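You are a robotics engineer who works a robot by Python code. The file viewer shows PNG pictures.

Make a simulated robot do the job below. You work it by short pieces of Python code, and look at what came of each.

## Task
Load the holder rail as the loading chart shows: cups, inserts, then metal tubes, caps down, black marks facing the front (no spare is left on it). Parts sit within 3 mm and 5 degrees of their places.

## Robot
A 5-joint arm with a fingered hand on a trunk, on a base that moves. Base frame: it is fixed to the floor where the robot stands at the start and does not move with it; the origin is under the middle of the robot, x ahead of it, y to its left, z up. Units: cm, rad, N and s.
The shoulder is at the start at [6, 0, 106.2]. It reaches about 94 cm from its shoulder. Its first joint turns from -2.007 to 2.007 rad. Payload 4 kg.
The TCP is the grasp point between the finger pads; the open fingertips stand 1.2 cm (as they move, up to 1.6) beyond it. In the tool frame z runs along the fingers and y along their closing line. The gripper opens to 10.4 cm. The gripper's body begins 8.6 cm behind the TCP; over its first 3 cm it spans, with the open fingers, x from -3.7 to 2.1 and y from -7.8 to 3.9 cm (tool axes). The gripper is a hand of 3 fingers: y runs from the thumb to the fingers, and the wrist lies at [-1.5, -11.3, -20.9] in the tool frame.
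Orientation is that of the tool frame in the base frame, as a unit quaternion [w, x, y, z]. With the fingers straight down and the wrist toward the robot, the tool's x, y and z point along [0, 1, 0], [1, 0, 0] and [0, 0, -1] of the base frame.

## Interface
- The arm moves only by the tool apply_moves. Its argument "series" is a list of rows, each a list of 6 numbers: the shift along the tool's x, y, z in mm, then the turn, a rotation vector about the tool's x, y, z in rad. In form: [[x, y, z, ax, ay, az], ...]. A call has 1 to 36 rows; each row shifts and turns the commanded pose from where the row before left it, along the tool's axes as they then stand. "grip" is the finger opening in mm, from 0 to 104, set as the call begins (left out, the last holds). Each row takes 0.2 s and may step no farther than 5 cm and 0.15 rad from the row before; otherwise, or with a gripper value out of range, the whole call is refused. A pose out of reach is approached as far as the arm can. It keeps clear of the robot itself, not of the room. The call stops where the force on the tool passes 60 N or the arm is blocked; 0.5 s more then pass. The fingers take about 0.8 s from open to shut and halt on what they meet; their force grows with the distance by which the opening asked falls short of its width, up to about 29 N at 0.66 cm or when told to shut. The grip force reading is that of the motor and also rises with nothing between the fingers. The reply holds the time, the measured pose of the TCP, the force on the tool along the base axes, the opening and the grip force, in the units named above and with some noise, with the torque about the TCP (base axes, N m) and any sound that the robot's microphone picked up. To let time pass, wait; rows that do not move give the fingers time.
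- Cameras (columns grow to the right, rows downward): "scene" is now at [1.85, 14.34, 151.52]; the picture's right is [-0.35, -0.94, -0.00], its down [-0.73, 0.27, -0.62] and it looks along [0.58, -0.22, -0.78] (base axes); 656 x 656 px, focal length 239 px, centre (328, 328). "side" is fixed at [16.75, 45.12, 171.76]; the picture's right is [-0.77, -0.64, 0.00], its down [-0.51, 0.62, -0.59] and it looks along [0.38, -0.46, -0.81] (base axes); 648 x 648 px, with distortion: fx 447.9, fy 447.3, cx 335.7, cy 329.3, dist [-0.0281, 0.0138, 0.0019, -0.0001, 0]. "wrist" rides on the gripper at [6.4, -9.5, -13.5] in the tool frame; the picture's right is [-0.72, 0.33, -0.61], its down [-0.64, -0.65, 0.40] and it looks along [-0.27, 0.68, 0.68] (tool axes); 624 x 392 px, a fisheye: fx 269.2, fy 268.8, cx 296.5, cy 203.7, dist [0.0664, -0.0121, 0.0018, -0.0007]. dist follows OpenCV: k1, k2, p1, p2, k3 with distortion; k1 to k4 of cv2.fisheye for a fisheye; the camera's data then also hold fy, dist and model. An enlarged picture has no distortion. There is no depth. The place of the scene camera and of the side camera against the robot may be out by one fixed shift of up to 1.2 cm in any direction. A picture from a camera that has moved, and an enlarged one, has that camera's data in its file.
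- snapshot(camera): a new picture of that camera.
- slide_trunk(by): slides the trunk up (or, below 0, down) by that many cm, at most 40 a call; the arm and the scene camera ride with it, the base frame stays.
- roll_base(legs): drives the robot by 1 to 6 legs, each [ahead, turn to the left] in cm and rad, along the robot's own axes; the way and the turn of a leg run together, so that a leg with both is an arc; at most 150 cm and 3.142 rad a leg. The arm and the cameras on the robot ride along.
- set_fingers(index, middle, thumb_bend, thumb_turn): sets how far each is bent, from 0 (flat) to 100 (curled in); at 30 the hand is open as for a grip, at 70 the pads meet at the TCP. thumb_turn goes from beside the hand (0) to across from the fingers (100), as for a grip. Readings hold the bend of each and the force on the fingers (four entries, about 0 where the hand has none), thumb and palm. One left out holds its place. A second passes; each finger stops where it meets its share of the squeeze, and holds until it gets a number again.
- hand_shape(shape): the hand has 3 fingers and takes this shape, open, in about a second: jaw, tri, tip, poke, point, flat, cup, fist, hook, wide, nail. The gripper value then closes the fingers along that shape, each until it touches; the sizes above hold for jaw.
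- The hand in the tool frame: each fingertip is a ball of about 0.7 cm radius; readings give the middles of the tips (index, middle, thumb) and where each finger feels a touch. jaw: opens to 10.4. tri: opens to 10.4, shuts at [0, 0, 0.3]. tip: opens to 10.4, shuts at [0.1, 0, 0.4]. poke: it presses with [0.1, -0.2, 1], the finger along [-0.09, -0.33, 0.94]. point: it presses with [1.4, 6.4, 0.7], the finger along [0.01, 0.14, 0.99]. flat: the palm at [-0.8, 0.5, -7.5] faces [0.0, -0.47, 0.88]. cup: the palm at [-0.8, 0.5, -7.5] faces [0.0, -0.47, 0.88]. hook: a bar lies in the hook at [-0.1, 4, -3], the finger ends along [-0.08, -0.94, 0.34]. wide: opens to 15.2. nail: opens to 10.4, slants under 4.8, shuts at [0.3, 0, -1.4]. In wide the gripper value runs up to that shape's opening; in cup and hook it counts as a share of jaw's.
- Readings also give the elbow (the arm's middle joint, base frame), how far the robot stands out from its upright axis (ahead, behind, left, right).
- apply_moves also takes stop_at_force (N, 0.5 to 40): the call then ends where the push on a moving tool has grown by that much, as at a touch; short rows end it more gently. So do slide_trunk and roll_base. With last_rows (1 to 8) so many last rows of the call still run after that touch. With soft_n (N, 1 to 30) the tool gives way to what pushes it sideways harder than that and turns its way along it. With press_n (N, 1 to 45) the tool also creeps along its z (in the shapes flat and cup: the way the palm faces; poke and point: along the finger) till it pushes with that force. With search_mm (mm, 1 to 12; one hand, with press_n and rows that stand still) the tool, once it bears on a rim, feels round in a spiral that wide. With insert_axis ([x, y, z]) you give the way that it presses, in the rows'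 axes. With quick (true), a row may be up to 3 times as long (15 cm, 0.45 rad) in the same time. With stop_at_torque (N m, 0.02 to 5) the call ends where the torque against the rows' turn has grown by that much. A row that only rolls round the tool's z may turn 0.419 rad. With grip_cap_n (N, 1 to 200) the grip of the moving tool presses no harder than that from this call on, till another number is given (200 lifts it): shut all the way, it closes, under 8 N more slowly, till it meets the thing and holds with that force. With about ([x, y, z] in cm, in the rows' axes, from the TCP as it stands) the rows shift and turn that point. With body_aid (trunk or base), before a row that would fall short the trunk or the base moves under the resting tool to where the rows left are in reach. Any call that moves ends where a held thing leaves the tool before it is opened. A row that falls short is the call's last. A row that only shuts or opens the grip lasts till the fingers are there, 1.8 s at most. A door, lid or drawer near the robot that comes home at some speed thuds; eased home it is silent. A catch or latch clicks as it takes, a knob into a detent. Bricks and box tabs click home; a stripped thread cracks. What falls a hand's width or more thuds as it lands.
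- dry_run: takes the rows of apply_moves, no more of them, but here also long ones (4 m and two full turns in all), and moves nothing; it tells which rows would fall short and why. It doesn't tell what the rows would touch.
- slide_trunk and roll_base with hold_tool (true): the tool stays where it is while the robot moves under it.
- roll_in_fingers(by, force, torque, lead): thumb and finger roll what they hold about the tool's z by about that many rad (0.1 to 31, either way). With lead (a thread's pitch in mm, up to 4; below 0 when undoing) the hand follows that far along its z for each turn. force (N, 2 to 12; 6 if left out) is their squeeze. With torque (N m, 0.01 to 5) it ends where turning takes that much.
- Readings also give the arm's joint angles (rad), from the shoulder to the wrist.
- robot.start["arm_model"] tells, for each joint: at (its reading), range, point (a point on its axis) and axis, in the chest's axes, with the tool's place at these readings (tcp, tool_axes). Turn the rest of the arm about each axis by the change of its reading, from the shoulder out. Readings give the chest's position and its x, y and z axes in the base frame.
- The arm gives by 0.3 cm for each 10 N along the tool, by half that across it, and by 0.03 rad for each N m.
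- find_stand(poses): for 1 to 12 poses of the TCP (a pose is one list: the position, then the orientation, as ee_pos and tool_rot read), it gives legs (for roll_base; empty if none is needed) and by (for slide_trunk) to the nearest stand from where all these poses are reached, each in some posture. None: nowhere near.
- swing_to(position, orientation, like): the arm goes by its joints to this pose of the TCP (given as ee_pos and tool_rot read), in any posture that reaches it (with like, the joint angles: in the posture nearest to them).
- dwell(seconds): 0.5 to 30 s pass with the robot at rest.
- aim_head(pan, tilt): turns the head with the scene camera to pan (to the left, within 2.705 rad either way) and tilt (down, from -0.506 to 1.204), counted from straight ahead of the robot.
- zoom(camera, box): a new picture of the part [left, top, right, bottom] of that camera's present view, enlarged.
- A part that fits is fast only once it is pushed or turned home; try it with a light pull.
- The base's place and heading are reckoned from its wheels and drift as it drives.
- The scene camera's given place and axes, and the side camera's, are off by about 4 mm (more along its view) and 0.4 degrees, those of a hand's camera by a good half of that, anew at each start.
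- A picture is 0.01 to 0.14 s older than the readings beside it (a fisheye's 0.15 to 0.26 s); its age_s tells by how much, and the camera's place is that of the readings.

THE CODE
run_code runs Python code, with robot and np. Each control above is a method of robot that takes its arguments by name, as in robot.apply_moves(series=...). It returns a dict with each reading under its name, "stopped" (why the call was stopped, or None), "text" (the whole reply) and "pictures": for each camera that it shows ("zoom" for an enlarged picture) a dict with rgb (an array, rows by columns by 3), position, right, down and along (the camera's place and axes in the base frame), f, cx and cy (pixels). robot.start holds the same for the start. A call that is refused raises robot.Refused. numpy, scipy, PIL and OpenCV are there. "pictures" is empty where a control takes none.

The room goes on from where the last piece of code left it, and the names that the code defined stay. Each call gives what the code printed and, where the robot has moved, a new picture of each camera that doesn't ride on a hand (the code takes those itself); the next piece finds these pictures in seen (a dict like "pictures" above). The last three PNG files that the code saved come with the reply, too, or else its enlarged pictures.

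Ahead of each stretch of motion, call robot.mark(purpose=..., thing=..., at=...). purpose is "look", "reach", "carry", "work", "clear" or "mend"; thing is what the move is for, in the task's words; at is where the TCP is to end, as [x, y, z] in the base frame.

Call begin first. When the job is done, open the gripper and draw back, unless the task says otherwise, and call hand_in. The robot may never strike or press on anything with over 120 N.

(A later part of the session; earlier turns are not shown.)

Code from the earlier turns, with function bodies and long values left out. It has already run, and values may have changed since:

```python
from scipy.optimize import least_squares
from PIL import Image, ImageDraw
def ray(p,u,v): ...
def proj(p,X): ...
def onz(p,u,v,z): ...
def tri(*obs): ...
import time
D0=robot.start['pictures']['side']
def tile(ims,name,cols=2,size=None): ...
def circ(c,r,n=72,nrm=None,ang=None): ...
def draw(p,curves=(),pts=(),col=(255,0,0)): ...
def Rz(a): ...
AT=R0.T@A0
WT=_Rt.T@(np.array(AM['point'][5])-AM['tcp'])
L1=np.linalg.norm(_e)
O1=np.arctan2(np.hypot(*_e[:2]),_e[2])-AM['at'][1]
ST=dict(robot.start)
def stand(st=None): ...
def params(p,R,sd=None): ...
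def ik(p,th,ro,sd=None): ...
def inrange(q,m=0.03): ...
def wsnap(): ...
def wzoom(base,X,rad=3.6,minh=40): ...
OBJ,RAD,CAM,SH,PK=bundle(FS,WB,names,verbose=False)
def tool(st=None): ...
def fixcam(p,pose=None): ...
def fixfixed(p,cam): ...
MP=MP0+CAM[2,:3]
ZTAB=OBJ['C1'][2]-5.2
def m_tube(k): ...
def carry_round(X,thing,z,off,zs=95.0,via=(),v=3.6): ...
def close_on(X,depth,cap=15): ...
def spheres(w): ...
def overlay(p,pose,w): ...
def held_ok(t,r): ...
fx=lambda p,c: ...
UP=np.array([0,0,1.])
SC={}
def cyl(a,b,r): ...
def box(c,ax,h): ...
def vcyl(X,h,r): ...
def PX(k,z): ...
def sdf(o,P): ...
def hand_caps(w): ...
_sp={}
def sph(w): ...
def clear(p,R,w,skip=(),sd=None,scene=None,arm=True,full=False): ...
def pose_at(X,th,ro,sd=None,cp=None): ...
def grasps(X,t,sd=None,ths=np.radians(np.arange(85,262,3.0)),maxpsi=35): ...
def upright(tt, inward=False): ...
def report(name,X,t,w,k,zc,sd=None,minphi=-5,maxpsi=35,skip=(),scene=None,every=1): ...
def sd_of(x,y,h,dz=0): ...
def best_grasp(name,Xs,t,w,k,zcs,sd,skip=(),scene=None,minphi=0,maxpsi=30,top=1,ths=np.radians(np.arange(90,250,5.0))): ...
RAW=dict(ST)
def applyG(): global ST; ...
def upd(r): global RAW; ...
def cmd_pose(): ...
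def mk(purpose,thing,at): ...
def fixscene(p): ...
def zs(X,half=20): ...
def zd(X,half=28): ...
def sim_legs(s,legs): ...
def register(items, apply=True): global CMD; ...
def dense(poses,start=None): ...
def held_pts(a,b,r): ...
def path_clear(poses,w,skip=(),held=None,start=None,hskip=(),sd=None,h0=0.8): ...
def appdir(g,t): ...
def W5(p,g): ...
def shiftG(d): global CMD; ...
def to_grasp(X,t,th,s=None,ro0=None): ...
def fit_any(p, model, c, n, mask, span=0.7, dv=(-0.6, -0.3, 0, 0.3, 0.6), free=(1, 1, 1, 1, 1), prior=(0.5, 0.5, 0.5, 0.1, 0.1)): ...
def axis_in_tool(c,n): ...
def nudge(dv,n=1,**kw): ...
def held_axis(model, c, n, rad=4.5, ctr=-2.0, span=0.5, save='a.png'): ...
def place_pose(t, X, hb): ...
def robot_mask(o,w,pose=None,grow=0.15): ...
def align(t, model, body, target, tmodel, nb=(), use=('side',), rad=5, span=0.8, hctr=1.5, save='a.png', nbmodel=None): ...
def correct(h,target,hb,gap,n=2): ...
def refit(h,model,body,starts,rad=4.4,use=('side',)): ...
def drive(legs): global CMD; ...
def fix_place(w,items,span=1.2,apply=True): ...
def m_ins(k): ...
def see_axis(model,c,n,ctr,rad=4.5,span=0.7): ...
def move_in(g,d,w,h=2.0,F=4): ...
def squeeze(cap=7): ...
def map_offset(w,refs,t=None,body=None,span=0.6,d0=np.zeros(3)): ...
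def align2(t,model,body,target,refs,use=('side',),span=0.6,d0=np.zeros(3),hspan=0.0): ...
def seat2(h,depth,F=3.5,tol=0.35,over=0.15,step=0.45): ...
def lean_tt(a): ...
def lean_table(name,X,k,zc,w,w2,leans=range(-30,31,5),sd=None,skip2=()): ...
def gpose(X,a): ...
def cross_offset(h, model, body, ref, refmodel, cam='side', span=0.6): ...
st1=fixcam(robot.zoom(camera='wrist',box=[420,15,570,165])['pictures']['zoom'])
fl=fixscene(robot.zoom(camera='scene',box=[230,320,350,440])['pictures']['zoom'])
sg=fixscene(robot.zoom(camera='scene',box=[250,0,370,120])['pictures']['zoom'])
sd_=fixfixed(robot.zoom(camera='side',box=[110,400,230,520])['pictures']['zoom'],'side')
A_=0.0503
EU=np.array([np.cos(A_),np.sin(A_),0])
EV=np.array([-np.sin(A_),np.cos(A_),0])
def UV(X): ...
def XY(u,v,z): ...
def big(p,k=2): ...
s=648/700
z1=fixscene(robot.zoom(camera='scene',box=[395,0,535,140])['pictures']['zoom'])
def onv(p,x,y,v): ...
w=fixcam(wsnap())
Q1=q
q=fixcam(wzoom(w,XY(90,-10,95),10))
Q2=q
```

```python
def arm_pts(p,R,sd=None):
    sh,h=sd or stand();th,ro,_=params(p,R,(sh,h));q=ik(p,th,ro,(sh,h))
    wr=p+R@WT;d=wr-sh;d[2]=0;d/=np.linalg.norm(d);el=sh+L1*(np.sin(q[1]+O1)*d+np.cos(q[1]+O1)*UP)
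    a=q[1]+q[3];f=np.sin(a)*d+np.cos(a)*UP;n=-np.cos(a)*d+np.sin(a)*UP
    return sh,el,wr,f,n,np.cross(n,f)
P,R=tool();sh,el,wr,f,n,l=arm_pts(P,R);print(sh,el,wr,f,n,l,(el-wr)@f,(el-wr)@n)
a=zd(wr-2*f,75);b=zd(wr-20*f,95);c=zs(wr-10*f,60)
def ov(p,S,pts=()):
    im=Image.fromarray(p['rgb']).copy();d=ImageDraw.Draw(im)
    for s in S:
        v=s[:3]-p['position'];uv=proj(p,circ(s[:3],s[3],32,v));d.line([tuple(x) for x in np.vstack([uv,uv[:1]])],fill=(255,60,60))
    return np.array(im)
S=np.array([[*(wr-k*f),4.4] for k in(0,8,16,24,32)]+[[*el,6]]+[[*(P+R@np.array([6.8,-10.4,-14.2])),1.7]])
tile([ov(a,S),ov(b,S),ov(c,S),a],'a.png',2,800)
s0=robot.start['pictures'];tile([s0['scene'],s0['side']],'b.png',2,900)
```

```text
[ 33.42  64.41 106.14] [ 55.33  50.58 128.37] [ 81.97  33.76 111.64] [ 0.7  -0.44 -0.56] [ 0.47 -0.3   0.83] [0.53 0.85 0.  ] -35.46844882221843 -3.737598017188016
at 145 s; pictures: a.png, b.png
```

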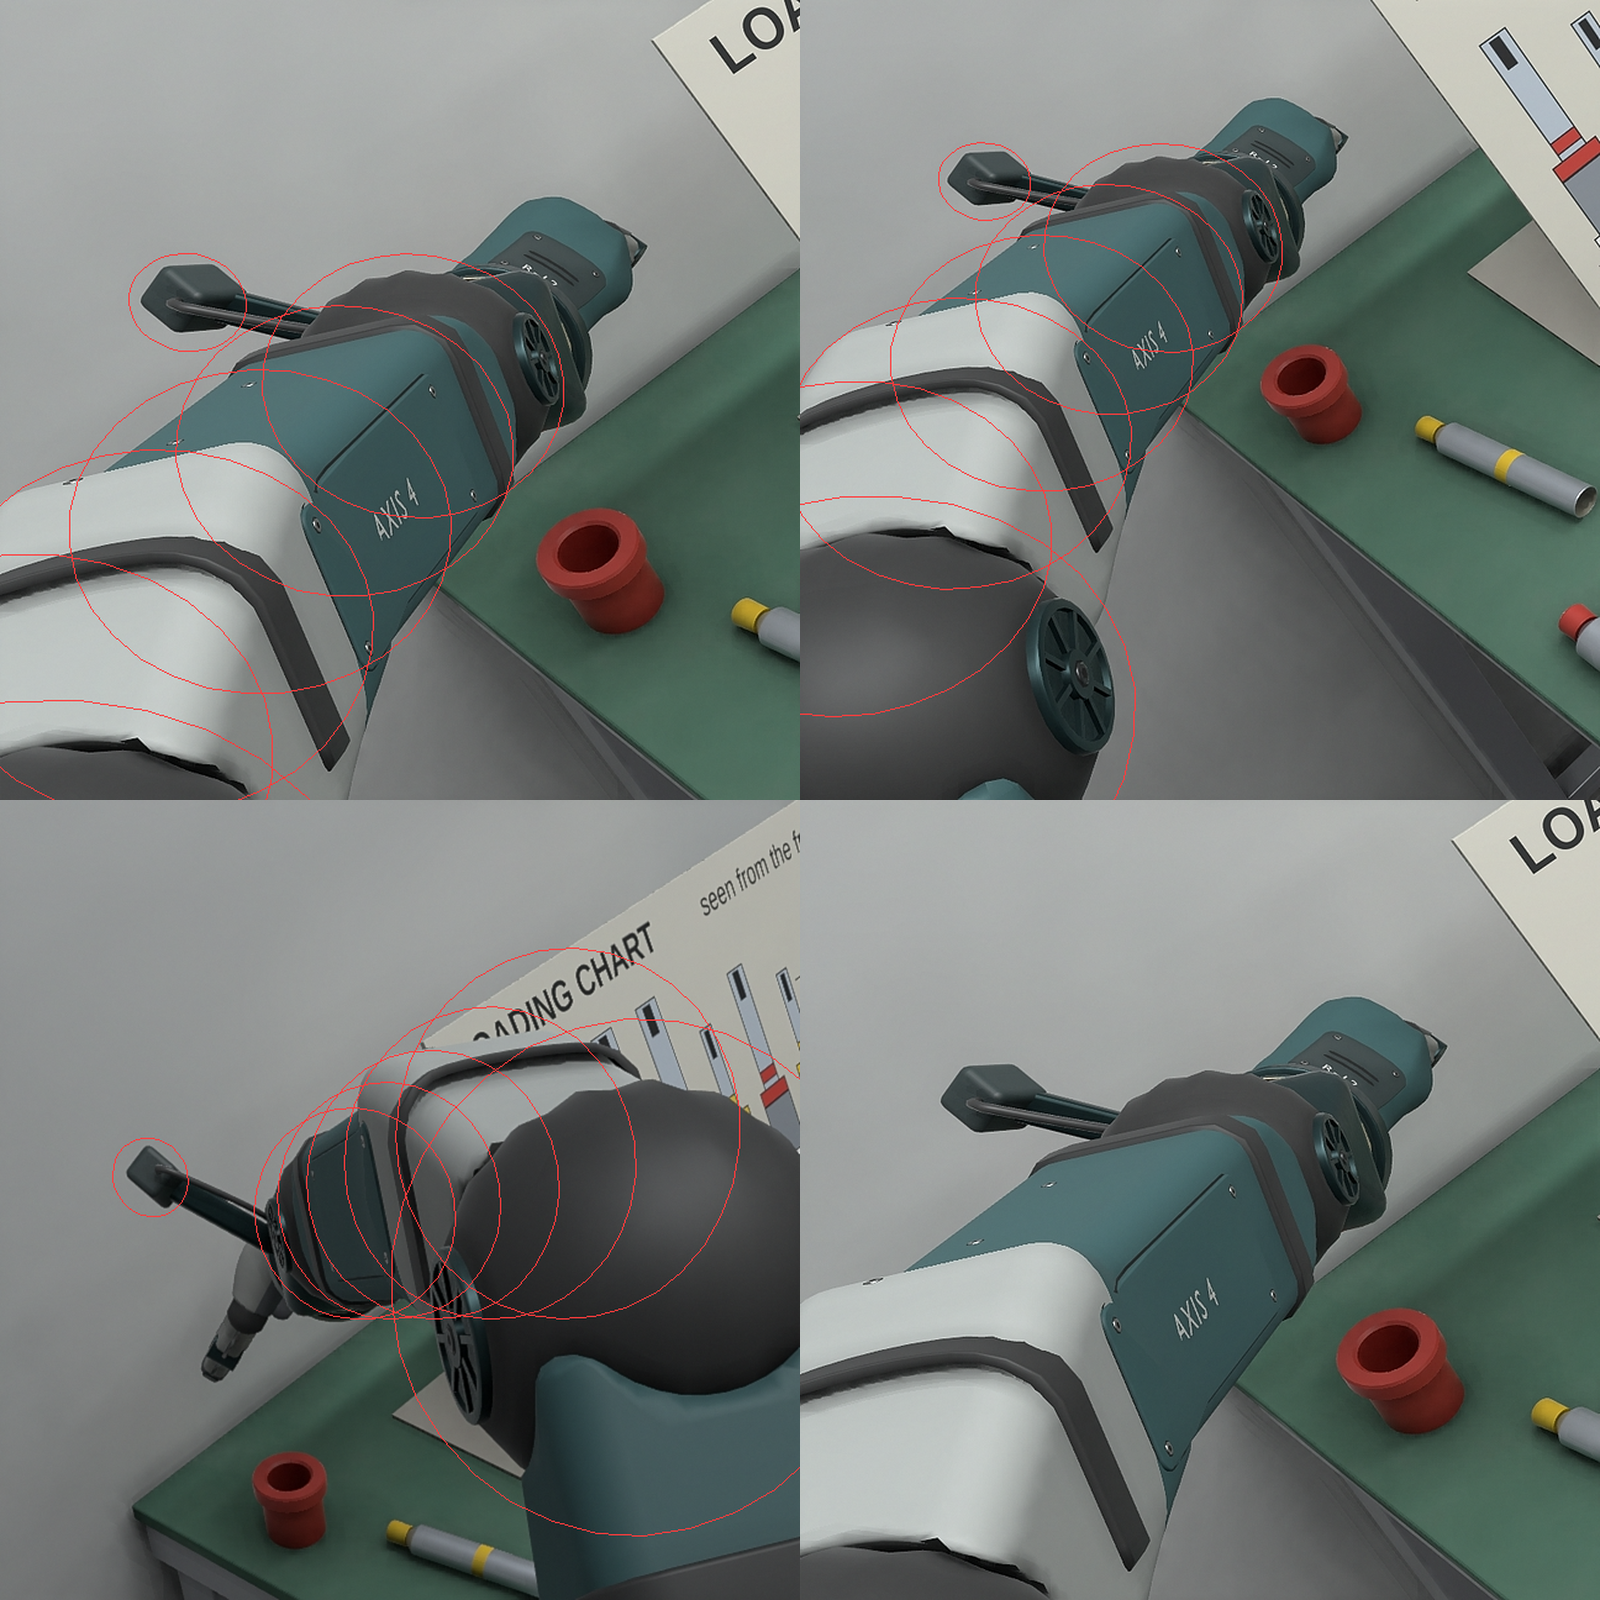

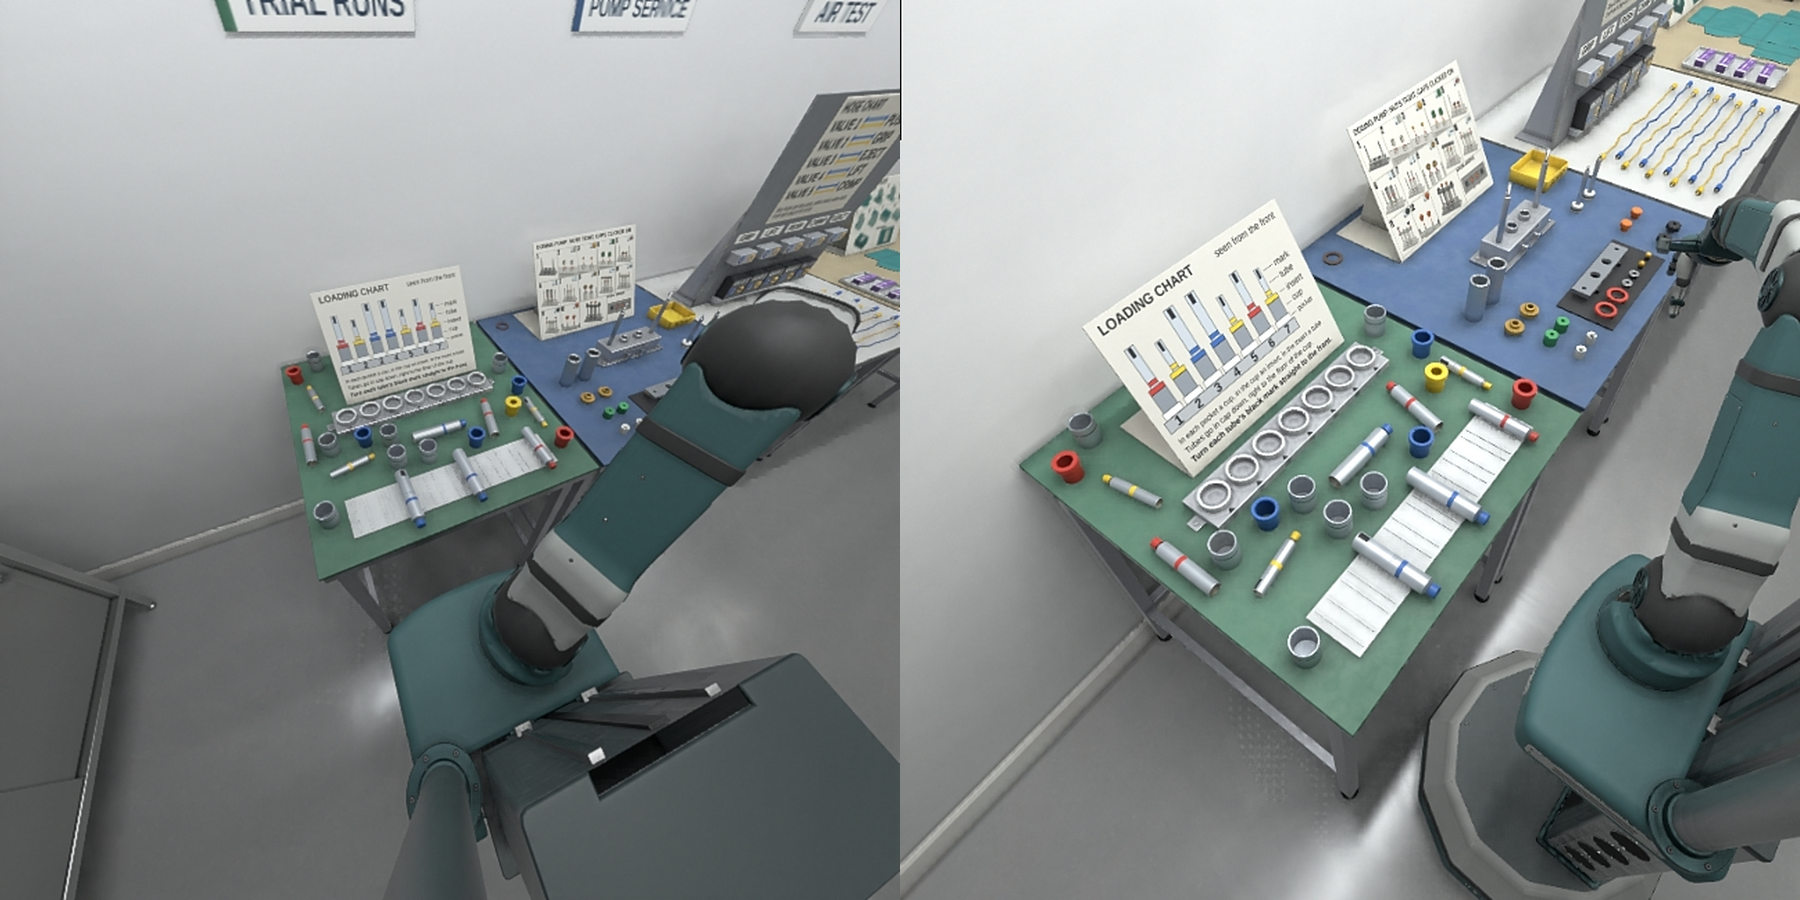

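```python
a=fixfixed(robot.zoom(camera='side',box=[160,468,340,648])['pictures']['zoom'],'side')
b=fixfixed(robot.zoom(camera='side',box=[90,380,358,648])['pictures']['zoom'],'side')
bx,by=ST['chest position'][:2];h=stand()[1]
def ell(x,y,h,z,a=28.6,b=32.6):
    t=np.linspace(0,2*np.pi,200);return np.array([x,y,z])+np.outer(a*np.cos(t),[np.cos(h),np.sin(h),0])+np.outer(b*np.sin(t),[-np.sin(h),np.cos(h),0])
tile([draw(a,[ell(bx,by,h,z,28.6,28.6) for z in(10,25)]),b],'a.png',2,900)
s=Image.fromarray(draw(D0,[ell(0,0,0,z,28.6,28.6) for z in(10,25)])).crop((330,420,648,648)).resize((1272,912),Image.LANCZOS);s.save('b.png')
```

```text
at 145 s; pictures: a.png, b.png
```

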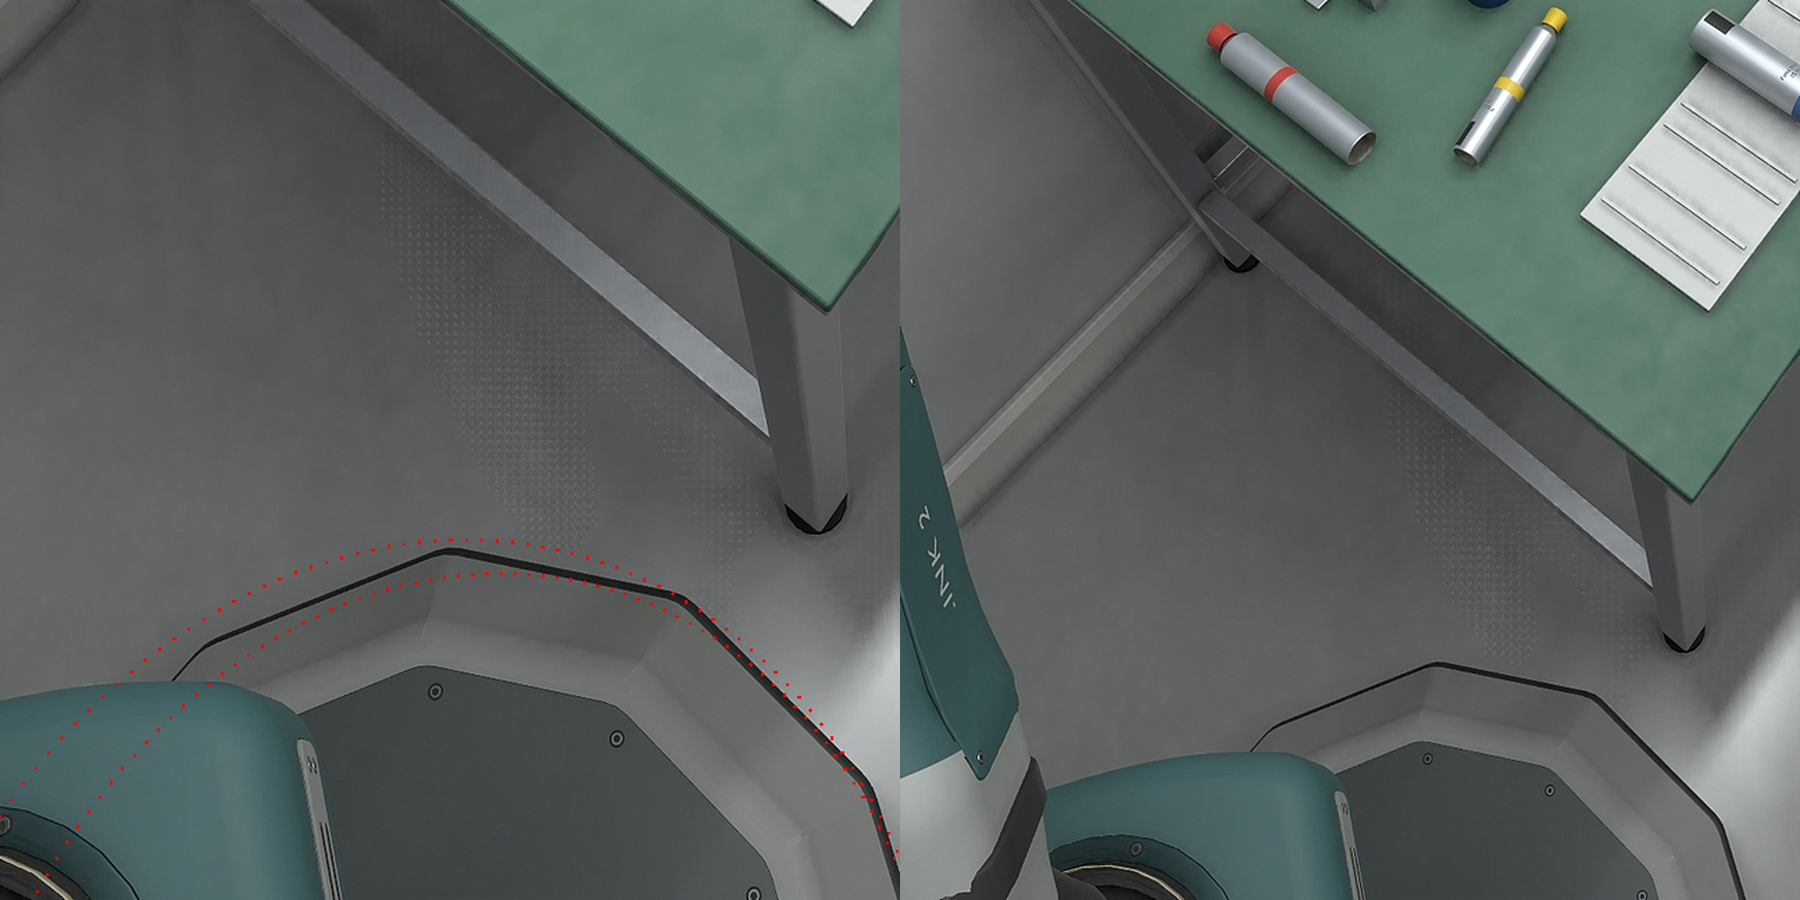

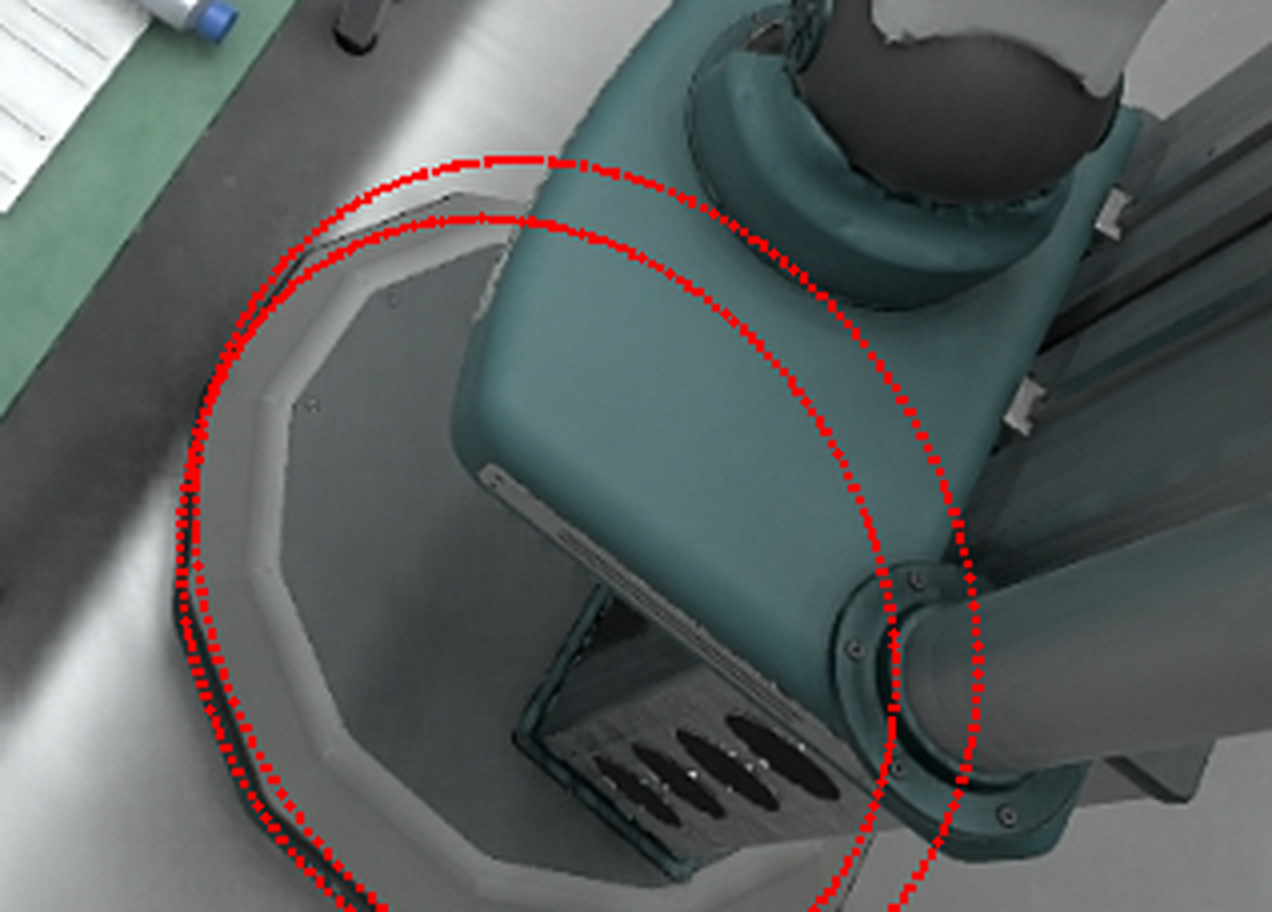

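```python
print('leg foot',UV(onz(a,817*.72,515*.72,1)),'bar',onv(a,765*.72,432*.72,29),onv(a,255*.72,5*.72,29))
UW=105.1
def seg2(P,a,b):
    a=np.array(a);b=np.array(b);d=b-a;t=np.clip(((P-a)@d)/(d@d),0,1);return np.linalg.norm(P-a-t[:,None]*d,axis=1)
def tri2(P,a,b,c):
    T=[np.array(x,float) for x in(a,b,c)];s=[(T[(i+1)%3]-T[i])[0]*(P-T[i])[:,1]-(T[(i+1)%3]-T[i])[1]*(P-T[i])[:,0] for i in range(3)]
    ins=np.all(np.array(s)>=0,0)|np.all(np.array(s)<=0,0)
    return np.where(ins,0,np.min([seg2(P,T[i],T[(i+1)%3]) for i in range(3)],0))
_sdf0=globals().get('_sdf0',sdf)
def sdf(o,P):
    if o[0]=='strut':
        Q=np.stack([P@EU,P[:,2]],1);return np.hypot(tri2(Q,(78.5,84),(96.0,84),(90.1,104.4)),np.maximum(np.abs(P@EV-o[1])-0.3,0))
    if o[0]=='chart':
        Q=np.stack([P@EU,P[:,2]],1);return np.hypot(seg2(Q,(78.1,84),(92.9,110.3)),np.maximum(np.abs(P@EV+7.6)-20.9,0))-0.15
    return _sdf0(o,P)
for k in [k for k in SC if k.startswith('strut')]: del SC[k]
AX=np.array([EU,EV,UP])
SC['strutL']=('strut',5.0);SC['strutR']=('strut',-20.8);SC['chart']=('chart',)
SC['foot']=('box',XY(87.5,-7.6,84.0),AX,np.array([9.5,20.9,0.2]));SC['wall']=('box',XY(UW+10,0,100),AX,np.array([10,300,200.]))
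SC['YA']=vcyl(OBJ['YA'],4.4,2.2);SC['YB']=vcyl(OBJ['YB'],4.4,2.2);print(SC['YA'])
_hc0=globals().get('_hc0',hand_caps)
def hand_caps(w):
    C=_hc0(w);return [(a,b,4.1 if r==4.4 else r) for a,b,r in C]
_sp.clear()
def body(p,R,w,sd,S=None):
    S=sph(w) if S is None else S;sh,h=sd;th,ro,_=params(p,R,sd);q=ik(p,th,ro,sd)
    if q is None: return None
    sh,el,wr,f,n,l=arm_pts(p,R,sd);ks=np.arange(3,31,2.0)
    A=[wr-k*f for k in ks]+list(np.linspace(el,sh,8));r=list(np.interp(ks,[3,18,30],[4.5,4.8,5.6]))+[6.2]*8
    return np.vstack([p+S[:,:3]@R.T,A]),np.r_[S[:,3],r],q
def clear(p,R,w,skip=(),sd=None,scene=None,arm=True,full=False,S=None):
    sd=sd or stand();S=sph(w) if S is None else S
    if arm:
        b=body(p,R,w,sd,S)
        if b is None: return (-99,'reach')
        P,r,q=b
    else: P=p+S[:,:3]@R.T;r=S[:,3]
    out=[]
    for n,o in (scene or SC).items():
        if n in skip: continue
        d=sdf(o,P)-r;i=d.argmin();out.append((round(float(d[i]),2),n,tuple(np.round(S[i,:3],1).tolist()) if i<len(S) else 'arm%d'%(i-len(S))))
    out.sort(key=lambda x:x[0]);return out[:4] if full else out[0]
SL={k:SC[k] for k in('wall','chart','strutL','strutR','foot','table')}
def sduv(u,v,hd,dz=0): X=XY(u,v,0);return sd_of(X[0],X[1],np.radians(hd)+A_,dz)
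def search(X,w,sds,maxpsi,scene,ths=range(100,215,5),ros=range(-170,171,10),cp=None,S=None,top=6):
    out=[]
    for nm,sd in sds.items():
        for th in ths:
            for ro in ros:
                p,R=pose_at(X,np.radians(th),np.radians(ro),sd,cp);psi=np.degrees(np.arcsin(R[2,1]))
                if abs(psi)>maxpsi or not inrange(ik(p,np.radians(th),np.radians(ro),sd)): continue
                c=clear(p,R,w,(),sd,scene,full=True,S=S);out.append((c[0][0],nm,th,ro,round(psi),c[:3]))
    out.sort(key=lambda x:-x[0])
    for o in out[:top]: print(o)
    return out
sds={(u,v,hd,dz):sduv(u,v,hd,dz) for (u,v,hd) in[(74.2,58.7,-45)] for dz in(-20,-10,0,10,20,30,40)}
t0=time.time()
for nm in('YA','YB'):
    print(nm);o=search(OBJ[nm]-[0,0,0.5],5.0,sds,15,SL)
print(time.time()-t0)
```

```text
leg foot [35.48 27.43  1.  ] bar [37.14 29.   33.63] [78.71 29.   32.16]
('cyl', array([101.35,  -3.7 ,  88.3 ]), array([101.35,  -3.7 ,  83.9 ]), 2.2)
YA
(-0.68, (74.2, 58.7, -45, 30), 145, -10, -2, [(-0.68, 'chart', 'arm0'), (-0.62, 'wall', (6.8, -10.4, -14.2)), (2.96, 'table', (0.6, 3.2, 0.4))])
(-0.76, (74.2, 58.7, -45, 20), 145, -10, -2, [(-0.76, 'chart', 'arm0'), (-0.62, 'wall', (6.8, -10.4, -14.2)), (2.96, 'table', (0.6, 3.2, 0.4))])
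(-0.77, (74.2, 58.7, -45, 40), 145, -10, -2, [(-0.77, 'chart', 'arm0'), (-0.62, 'wall', (6.8, -10.4, -14.2)), (2.96, 'table', (0.6, 3.2, 0.4))])
(-0.94, (74.2, 58.7, -45, 10), 145, -10, -2, [(-0.94, 'chart', 'arm0'), (-0.62, 'wall', (6.8, -10.4, -14.2)), (2.96, 'table', (0.6, 3.2, 0.4))])
(-1.04, (74.2, 58.7, -45, -10), 150, -10, -7, [(-1.04, 'wall', (6.8, -10.4, -14.2)), (-0.97, 'chart', 'arm2'), (2.7, 'table', (0.6, 3.2, 0.4))])
(-1.04, (74.2, 58.7, -45, 0), 150, -10, -7, [(-1.04, 'wall', (6.8, -10.4, -14.2)), (-0.37, 'chart', 'arm0'), (2.7, 'table', (0.6, 3.2, 0.4))])
YB
(-1.59, (74.2, 58.7, -45, 10), 140, -30, -1, [(-1.59, 'wall', (1.4, 3.1, -7.9)), (-1.42, 'chart', 'arm2'), (2.85, 'table', (0.6, 3.2, 0.4))])
(-1.59, (74.2, 58.7, -45, 20), 140, -30, -1, [(-1.59, 'wall', (1.4, 3.1, -7.9)), (-1.44, 'chart', 'arm2'), (2.85, 'table', (0.6, 3.2, 0.4))])
(-1.67, (74.2, 58.7, -45, 10), 145, -20, -4, [(-1.67, 'chart', 'arm3'), (-0.94, 'wall', (1.4, 3.1, -7.9)), (2.81, 'table', (0.6, 3.2, 0.4))])
(-1.77, (74.2, 58.7, -45, 10), 145, -30, -6, [(-1.77, 'wall', (1.4, 3.1, -7.9)), (-1.32, 'chart', 'arm4'), (2.63, 'table', (0.6, 3.2, 0.4))])
(-1.85, (74.2, 58.7, -45, 10), 140, -20, 1, [(-1.85, 'chart', 'arm2'), (-0.75, 'wall', (1.4, 3.1, -7.9)), (3.05, 'table', (0.6, 3.2, 0.4))])
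(-1.88, (74.2, 58.7, -45, 20), 135, -30, 4, [(-1.88, 'chart', 'arm2'), (-1.4, 'wall', (1.4, 3.1, -7.9)), (2.89, 'strutR', (0.0, -3.2, 0.3))])
11.735381126403809
at 145 s; pictures: none, as the robot has not moved
```

```python
def fitring(obs,a0s=(0,15)):
    for a0 in a0s:
        def f(x):
            e=[]
            for p,u,v,(bx,by,h) in obs:
                X=onz(p,u,v,x[1]);d=Rz(-h)@(X-[bx,by,0]);an=np.degrees(np.arctan2(d[1],d[0]));k=np.radians(np.round((an-a0)/30)*30+a0)
                e+=[d[0]-x[0]*np.cos(k),d[1]-x[0]*np.sin(k)]
            return e
        s=least_squares(f,[24,22]);print(a0,s.x.round(1),np.round(s.fun,1))
B1=(bx,by,h);B0=(0,0,0);k=.72
c=lambda x,y:(330+x/4,420+y/4)
print('screws');fitring([(a,435*k,691*k,B1),(a,617*k,738*k,B1),(a,753*k,895*k,B1),(D0,*c(312,405),B0),(D0,*c(393,300),B0)])
print('inner edge');fitring([(a,427*k,666*k,B1),(a,618*k,706*k,B1),(a,766*k,860*k,B1),(D0,*c(292,405),B0),(D0,*c(281,570),B0),(D0,*c(346,733),B0),(D0,*c(491,858),B0)])
print('shoulder of ring');fitring([(a,425*k,622*k,B1),(a,640*k,665*k,B1),(a,803*k,833*k,B1),(D0,*c(262,398),B0),(D0,*c(250,575),B0),(D0,*c(324,757),B0),(D0,*c(480,893),B0)])
print('outer');fitring([(a,207*k,645*k,B1),(a,450*k,547*k,B1),(a,683*k,594*k,B1),(a,868*k,785*k,B1),(D0,*c(305,250),B0),(D0,*c(177,605),B0),(D0,*c(252,815),B0)])
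print('column foot',[onz(D0,*c(516,740),z).round(1) for z in(22,26,30)],[onz(D0,*c(682,878),z).round(1) for z in(22,26,30)])
q1=zd(XY(38,28,31),16);q2=zd(XY(99,28,31),16);q3=zs(XY(99,28,31),20);tile([q1,q2,q3],'a.png',2,800)
```

```text
screws
0 [21.9  4.1] [ 0.9 -3.5 -2.6 -2.9 -5.3 -0.5 -0.5 -0.7  1.8 -2. ]
15 [21.1 25.2] [-0.2 -0.8 -0.4 -0.4 -0.3  0.1  0.4 -0.4 -0.1 -0.2]
inner edge
0 [21.3  1.3] [ 3.5 -2.9 -0.1 -3.5 -3.5 -2.2  1.5 -0.4 -2.5  0.7 -5.7 -0.6  2.  -0.7]
15 [22.4 24.2] [-0.  -0.2  0.2  0.1  0.6  0.3  0.4 -0.1  0.2 -0.   0.7 -0.2  0.5 -0.3]
shoulder of ring
0 [23.8 -3.3] [ 4.2 -2.8 -0.1 -4.  -4.  -2.7  1.7 -0.3 -2.8  0.6  5.1 -4.1  2.  -1. ]
15 [24.7 23.4] [ 0.1  0.1  0.2  0.   0.5  0.2  0.3  0.2  0.2 -0.   0.5 -0.2  0.6 -0.4]
outer
0 [28.  41.5] [-4.1  2.  -0.2  3.4  3.9  2.9  7.   0.4 -1.3  1.   6.2  1.  -4.2  7.3]
15 [29.6 15.3] [-0.1 -0.1  0.   0.1  0.3  0.4  0.4  0.7  0.1 -0.2 -0.1  0.3  0.7  0.2]
column foot [array([-3.3, 13.8, 22. ]), array([-2.8, 14.6, 26. ]), array([-2.2, 15.5, 30. ])] [array([-16.4,  13.7,  22. ]), array([-15.5,  14.5,  26. ]), array([-14.7,  15.3,  30. ])]
at 145 s; pictures: a.png
```

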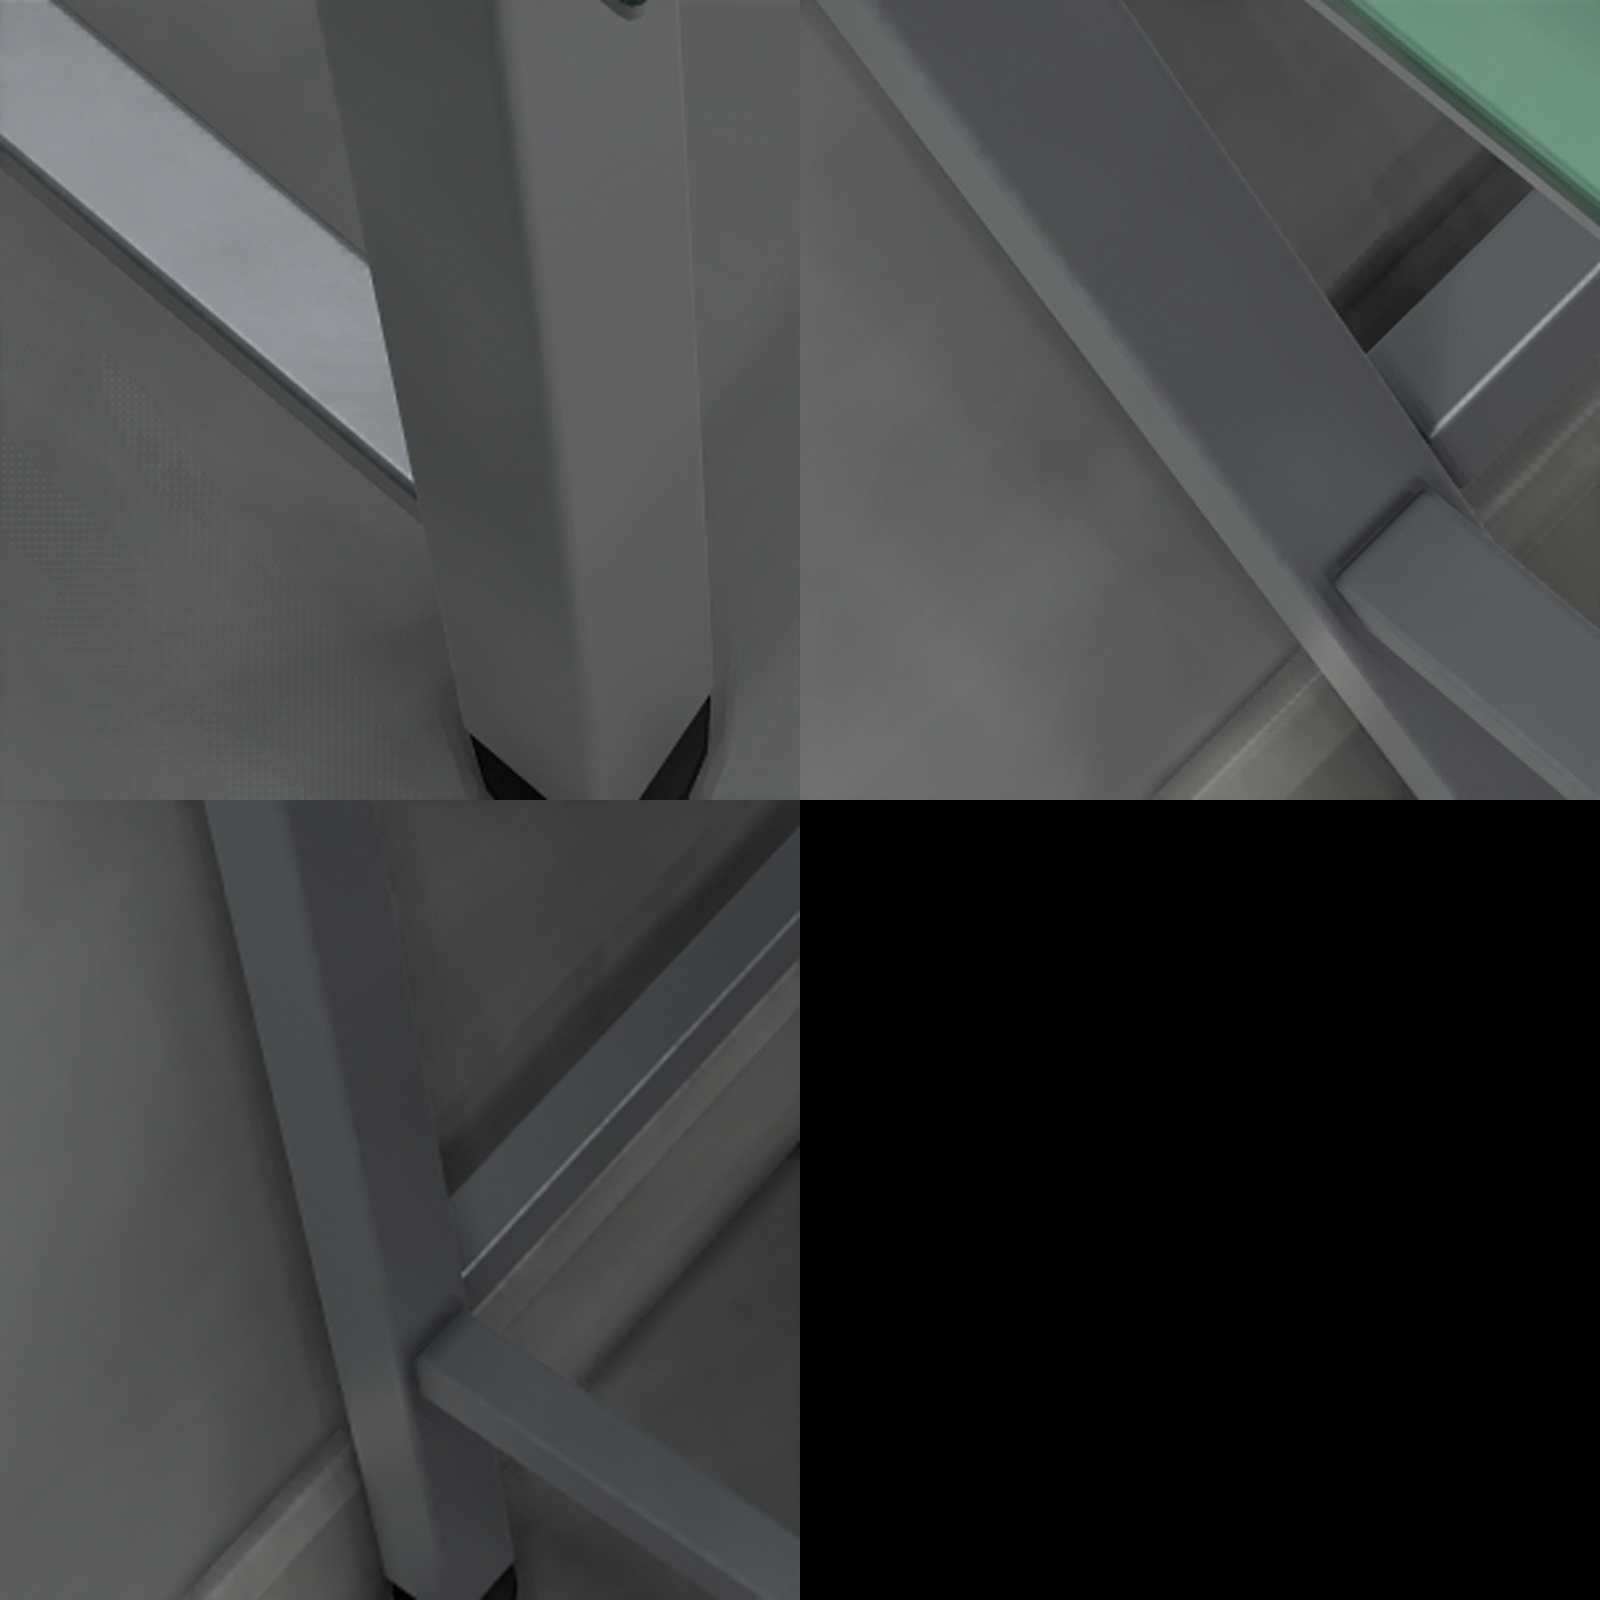

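```python
k2=648/800;k3=656/800
for A,B in(((538,582),(419,558)),((580,640),(424,592)),((632,490),(466,512))):
    X,e=tri((q2,A[0]*k2,A[1]*k2),(q3,B[0]*k3,B[1]*k3));print(UV(X),e)
    o,d=ray(q2,A[0]*k2,A[1]*k2);o=UV(o);d=UV(d);print('   side on u=99',o+d*(99-o[0])/d[0])
print('back foot',UV(onz(sd_,(1170-700)*648/700,(1040-700)*648/700,0.5)),UV(onz(fl,(1100-700)*656/700,332*656/700,0.5)))
```

```text
[99.95 27.77 20.49] [0.15, 0.15]
   side on u=99 [99.   27.94 22.56]
[99.98 27.76 17.94] [0.02, 0.02]
   side on u=99 [99.   27.95 19.76]
[100.05  25.45  20.15] [0.21, 0.21]
   side on u=99 [99.   25.67 22.51]
back foot [101.52  27.43   0.5 ] [101.53  27.04   0.5 ]
at 145 s; pictures: none, as the robot has not moved
```

```python
def search_tube(X,w,sds,leans,scene=SL,top=5,inw=(False,True)):
    out=[]
    for nm,sd in sds.items():
        for a in leans:
            for i in inw:
                th,ro=upright(lean_tt(a),i);p,R=pose_at(X,th,ro,sd)
                if not inrange(ik(p,th,ro,sd)): continue
                c=clear(p,R,w,(),sd,scene,full=True);out.append((c[0][0],nm,a,int(np.degrees(th)),int(np.degrees(ro)),c[:3]))
    out.sort(key=lambda x:-x[0])
    for o in out[:top]: print(o)
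    return out
L_={(u,v,hd,dz):sduv(u,v,hd,dz) for (u,v,hd) in[(73,58.5,-45),(68,58.5,-60)] for dz in(0,10,20,30,40)}
F_={(u,v,hd,dz):sduv(u,v,hd,dz) for (u,v,hd) in[(12,-5,0),(22,-5,0),(31,-5,0)] for dz in(0,10,20,30,40)}
for z in(95.6,99.2):
  for nm in('YA','YB'):
    X=np.r_[OBJ[nm][:2],z]
    print(nm,z,'left');search_tube(X,1.9,L_,range(-60,61,5),top=3)
    print(nm,z,'front');search_tube(X,1.9,F_,range(-60,61,5),top=3)
```

```text
YA 95.6 left
(-0.2, (68, 58.5, -60, 0), 0, 142, 0, [(-0.2, 'chart', (-1.5, -7.6, -15.9)), (0.37, 'wall', (1.1, 3.9, -3.3)), (8.07, 'strutL', (-1.5, -7.0, -15.1))])
(-0.2, (68, 58.5, -60, 10), 0, 142, 0, [(-0.2, 'chart', (-1.5, -7.6, -15.9)), (0.37, 'wall', (1.1, 3.9, -3.3)), (8.07, 'strutL', (-1.5, -7.0, -15.1))])
(-0.2, (68, 58.5, -60, 20), 0, 142, 0, [(-0.2, 'chart', (-1.5, -7.6, -15.9)), (0.37, 'wall', (1.1, 3.9, -3.3)), (8.07, 'strutL', (-1.5, -7.0, -15.1))])
YA 95.6 front
(-1.63, (22, -5, 0, 0), -55, 117, 67, [(-1.63, 'chart', (-1.5, -7.0, -15.1)), (2.04, 'wall', (0.6, 1.7, 0.4)), (4.44, 'strutR', (-1.9, 1.2, -9.3))])
(-1.63, (22, -5, 0, 10), -55, 117, 67, [(-1.63, 'chart', (-1.5, -7.0, -15.1)), (2.04, 'wall', (0.6, 1.7, 0.4)), (4.44, 'strutR', (-1.9, 1.2, -9.3))])
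(-1.63, (22, -5, 0, 20), -55, 117, 67, [(-1.63, 'chart', (-1.5, -7.0, -15.1)), (2.04, 'wall', (0.6, 1.7, 0.4)), (4.44, 'strutR', (-1.9, 1.2, -9.3))])
YB 95.6 left
(0.19, (68, 58.5, -60, 10), 5, 142, -8, [(0.19, 'wall', (1.4, 3.1, -7.9)), (0.27, 'chart', (-1.5, -7.0, -15.1)), (6.14, 'strutR', (0.0, -2.6, -1.3))])
(-0.21, (68, 58.5, -60, 10), 0, 142, 0, [(-0.21, 'chart', (-1.5, -7.0, -15.1)), (-0.05, 'wall', (6.8, -10.4, -14.2)), (5.77, 'strutR', (-1.5, -3.2, -11.0))])
(-0.48, (73, 58.5, -45, 0), 10, 141, -16, [(-0.48, 'wall', (1.4, 3.1, -7.9)), (1.16, 'chart', (-1.5, -7.6, -15.9)), (6.15, 'strutR', (0.0, -2.6, -1.3))])
YB 95.6 front
(-1.73, (12, -5, 0, 0), -35, 130, 49, [(-1.73, 'chart', (-1.5, -4.5, -12.0)), (-0.18, 'strutR', (-1.5, -7.0, -15.1)), (1.95, 'wall', (0.8, 2.9, -1.0))])
(-1.73, (12, -5, 0, 10), -35, 130, 49, [(-1.73, 'chart', (-1.5, -4.5, -12.0)), (-0.18, 'strutR', (-1.5, -7.0, -15.1)), (1.95, 'wall', (0.8, 2.9, -1.0))])
(-1.73, (12, -5, 0, 20), -35, 130, 49, [(-1.73, 'chart', (-1.5, -4.5, -12.0)), (-0.18, 'strutR', (-1.5, -7.0, -15.1)), (1.95, 'wall', (0.8, 2.9, -1.0))])
YA 99.2 left
(0.37, (68, 58.5, -60, 0), 0, 142, 0, [(0.37, 'wall', (1.1, 3.9, -3.3)), (1.67, 'chart', (-1.5, -7.0, -15.1)), (10.37, 'strutL', (-1.5, -7.0, -15.1))])
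(0.37, (68, 58.5, -60, 10), 0, 142, 0, [(0.37, 'wall', (1.1, 3.9, -3.3)), (1.67, 'chart', (-1.5, -7.0, -15.1)), (10.37, 'strutL', (-1.5, -7.0, -15.1))])
(0.37, (68, 58.5, -60, 20), 0, 142, 0, [(0.37, 'wall', (1.1, 3.9, -3.3)), (1.67, 'chart', (-1.5, -7.0, -15.1)), (10.37, 'strutL', (-1.5, -7.0, -15.1))])
YA 99.2 front
(-0.42, (22, -5, 0, 0), 20, 138, -31, [(-0.42, 'wall', (-1.5, 3.9, -3.3)), (-0.36, 'chart', (-1.5, -7.0, -15.1)), (7.9, 'strutL', (6.8, -10.4, -14.2))])
(-0.42, (22, -5, 0, 10), 20, 138, -31, [(-0.42, 'wall', (-1.5, 3.9, -3.3)), (-0.36, 'chart', (-1.5, -7.0, -15.1)), (7.9, 'strutL', (6.8, -10.4, -14.2))])
(-0.42, (22, -5, 0, 20), 20, 138, -31, [(-0.42, 'wall', (-1.5, 3.9, -3.3)), (-0.36, 'chart', (-1.5, -7.0, -15.1)), (7.9, 'strutL', (6.8, -10.4, -14.2))])
YB 99.2 left
(0.19, (68, 58.5, -60, 10), 5, 142, -8, [(0.19, 'wall', (1.4, 3.1, -7.9)), (2.03, 'chart', (-1.5, -7.0, -15.1)), (7.13, 'strutR', (0.0, -2.6, -1.3))])
(0.19, (68, 58.5, -60, 20), 5, 142, -8, [(0.19, 'wall', (1.4, 3.1, -7.9)), (2.03, 'chart', (-1.5, -7.0, -15.1)), (7.13, 'strutR', (0.0, -2.6, -1.3))])
(-0.05, (68, 58.5, -60, 0), -15, 140, 23, [(-0.05, 'wall', (6.8, -10.4, -14.2)), (-0.03, 'chart', (-1.5, -7.0, -15.1)), (5.66, 'strutR', (-1.5, -3.2, -11.0))])
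YB 99.2 front
(-0.27, (22, -5, 0, 0), 10, 141, -16, [(-0.27, 'wall', (1.1, 3.9, -3.3)), (0.16, 'chart', (-1.5, -7.0, -15.1)), (5.39, 'strutR', (0.0, -2.6, -1.3))])
(-0.27, (22, -5, 0, 0), 15, 140, -23, [(-0.27, 'wall', (-1.5, 3.9, -3.3)), (-0.05, 'chart', (-1.5, -7.0, -15.1)), (5.34, 'strutR', (0.0, -2.6, -1.3))])
(-0.27, (22, -5, 0, 10), 10, 141, -16, [(-0.27, 'wall', (1.1, 3.9, -3.3)), (0.16, 'chart', (-1.5, -7.0, -15.1)), (5.39, 'strutR', (0.0, -2.6, -1.3))])
at 145 s; pictures: none, as the robot has not moved
```

```python
P,R=tool();print(MP)
CAMX=np.array([[-0.72,0.33,-0.61],[-0.64,-0.65,0.40],[-0.27,0.68,0.68]])
def boxlines(c,ax,h):
    L=[]
    for i in range(3):
        j,k=(i+1)%3,(i+2)%3
        for a in(-1,1):
            for b in(-1,1): L.append(np.linspace(c+a*h[j]*ax[j]+b*h[k]*ax[k]-h[i]*ax[i],c+a*h[j]*ax[j]+b*h[k]*ax[k]+h[i]*ax[i],14))
    return np.vstack(L)
cb=np.array([6.4,-9.5,-13.5])-1.1*CAMX[2];BL=P+boxlines(cb,CAMX,(1.1,1.0,1.0))@R.T
rings=[P+circ(WT+k*AT,r,60,AT)@R.T for k,r in((5,4.1),(8,4.1))]
cw=P+R@cb;hw=P+R@(WT+9*AT)
ims=[draw(zd(cw,16),[BL]),draw(zs(cw,13),[BL]),draw(zd(hw,40),rings),draw(zs(hw,30),rings)]
tile(ims,'a.png',2,800)
def crop(p,box,k): return np.array(Image.fromarray(p['rgb']).crop(box).resize(((box[2]-box[0])*k,(box[3]-box[1])*k),Image.LANCZOS))
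Image.fromarray(crop(s0['side'],(538,120,648,240),10)).save('b.png')
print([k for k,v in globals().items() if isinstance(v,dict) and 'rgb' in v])
```

```text
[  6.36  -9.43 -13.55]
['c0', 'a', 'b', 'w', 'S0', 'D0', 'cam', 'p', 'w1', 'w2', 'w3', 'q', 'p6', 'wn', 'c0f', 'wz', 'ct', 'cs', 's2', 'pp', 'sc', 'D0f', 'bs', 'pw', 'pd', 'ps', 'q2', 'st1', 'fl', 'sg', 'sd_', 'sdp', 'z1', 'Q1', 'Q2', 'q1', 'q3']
at 145 s; pictures: a.png, b.png
```

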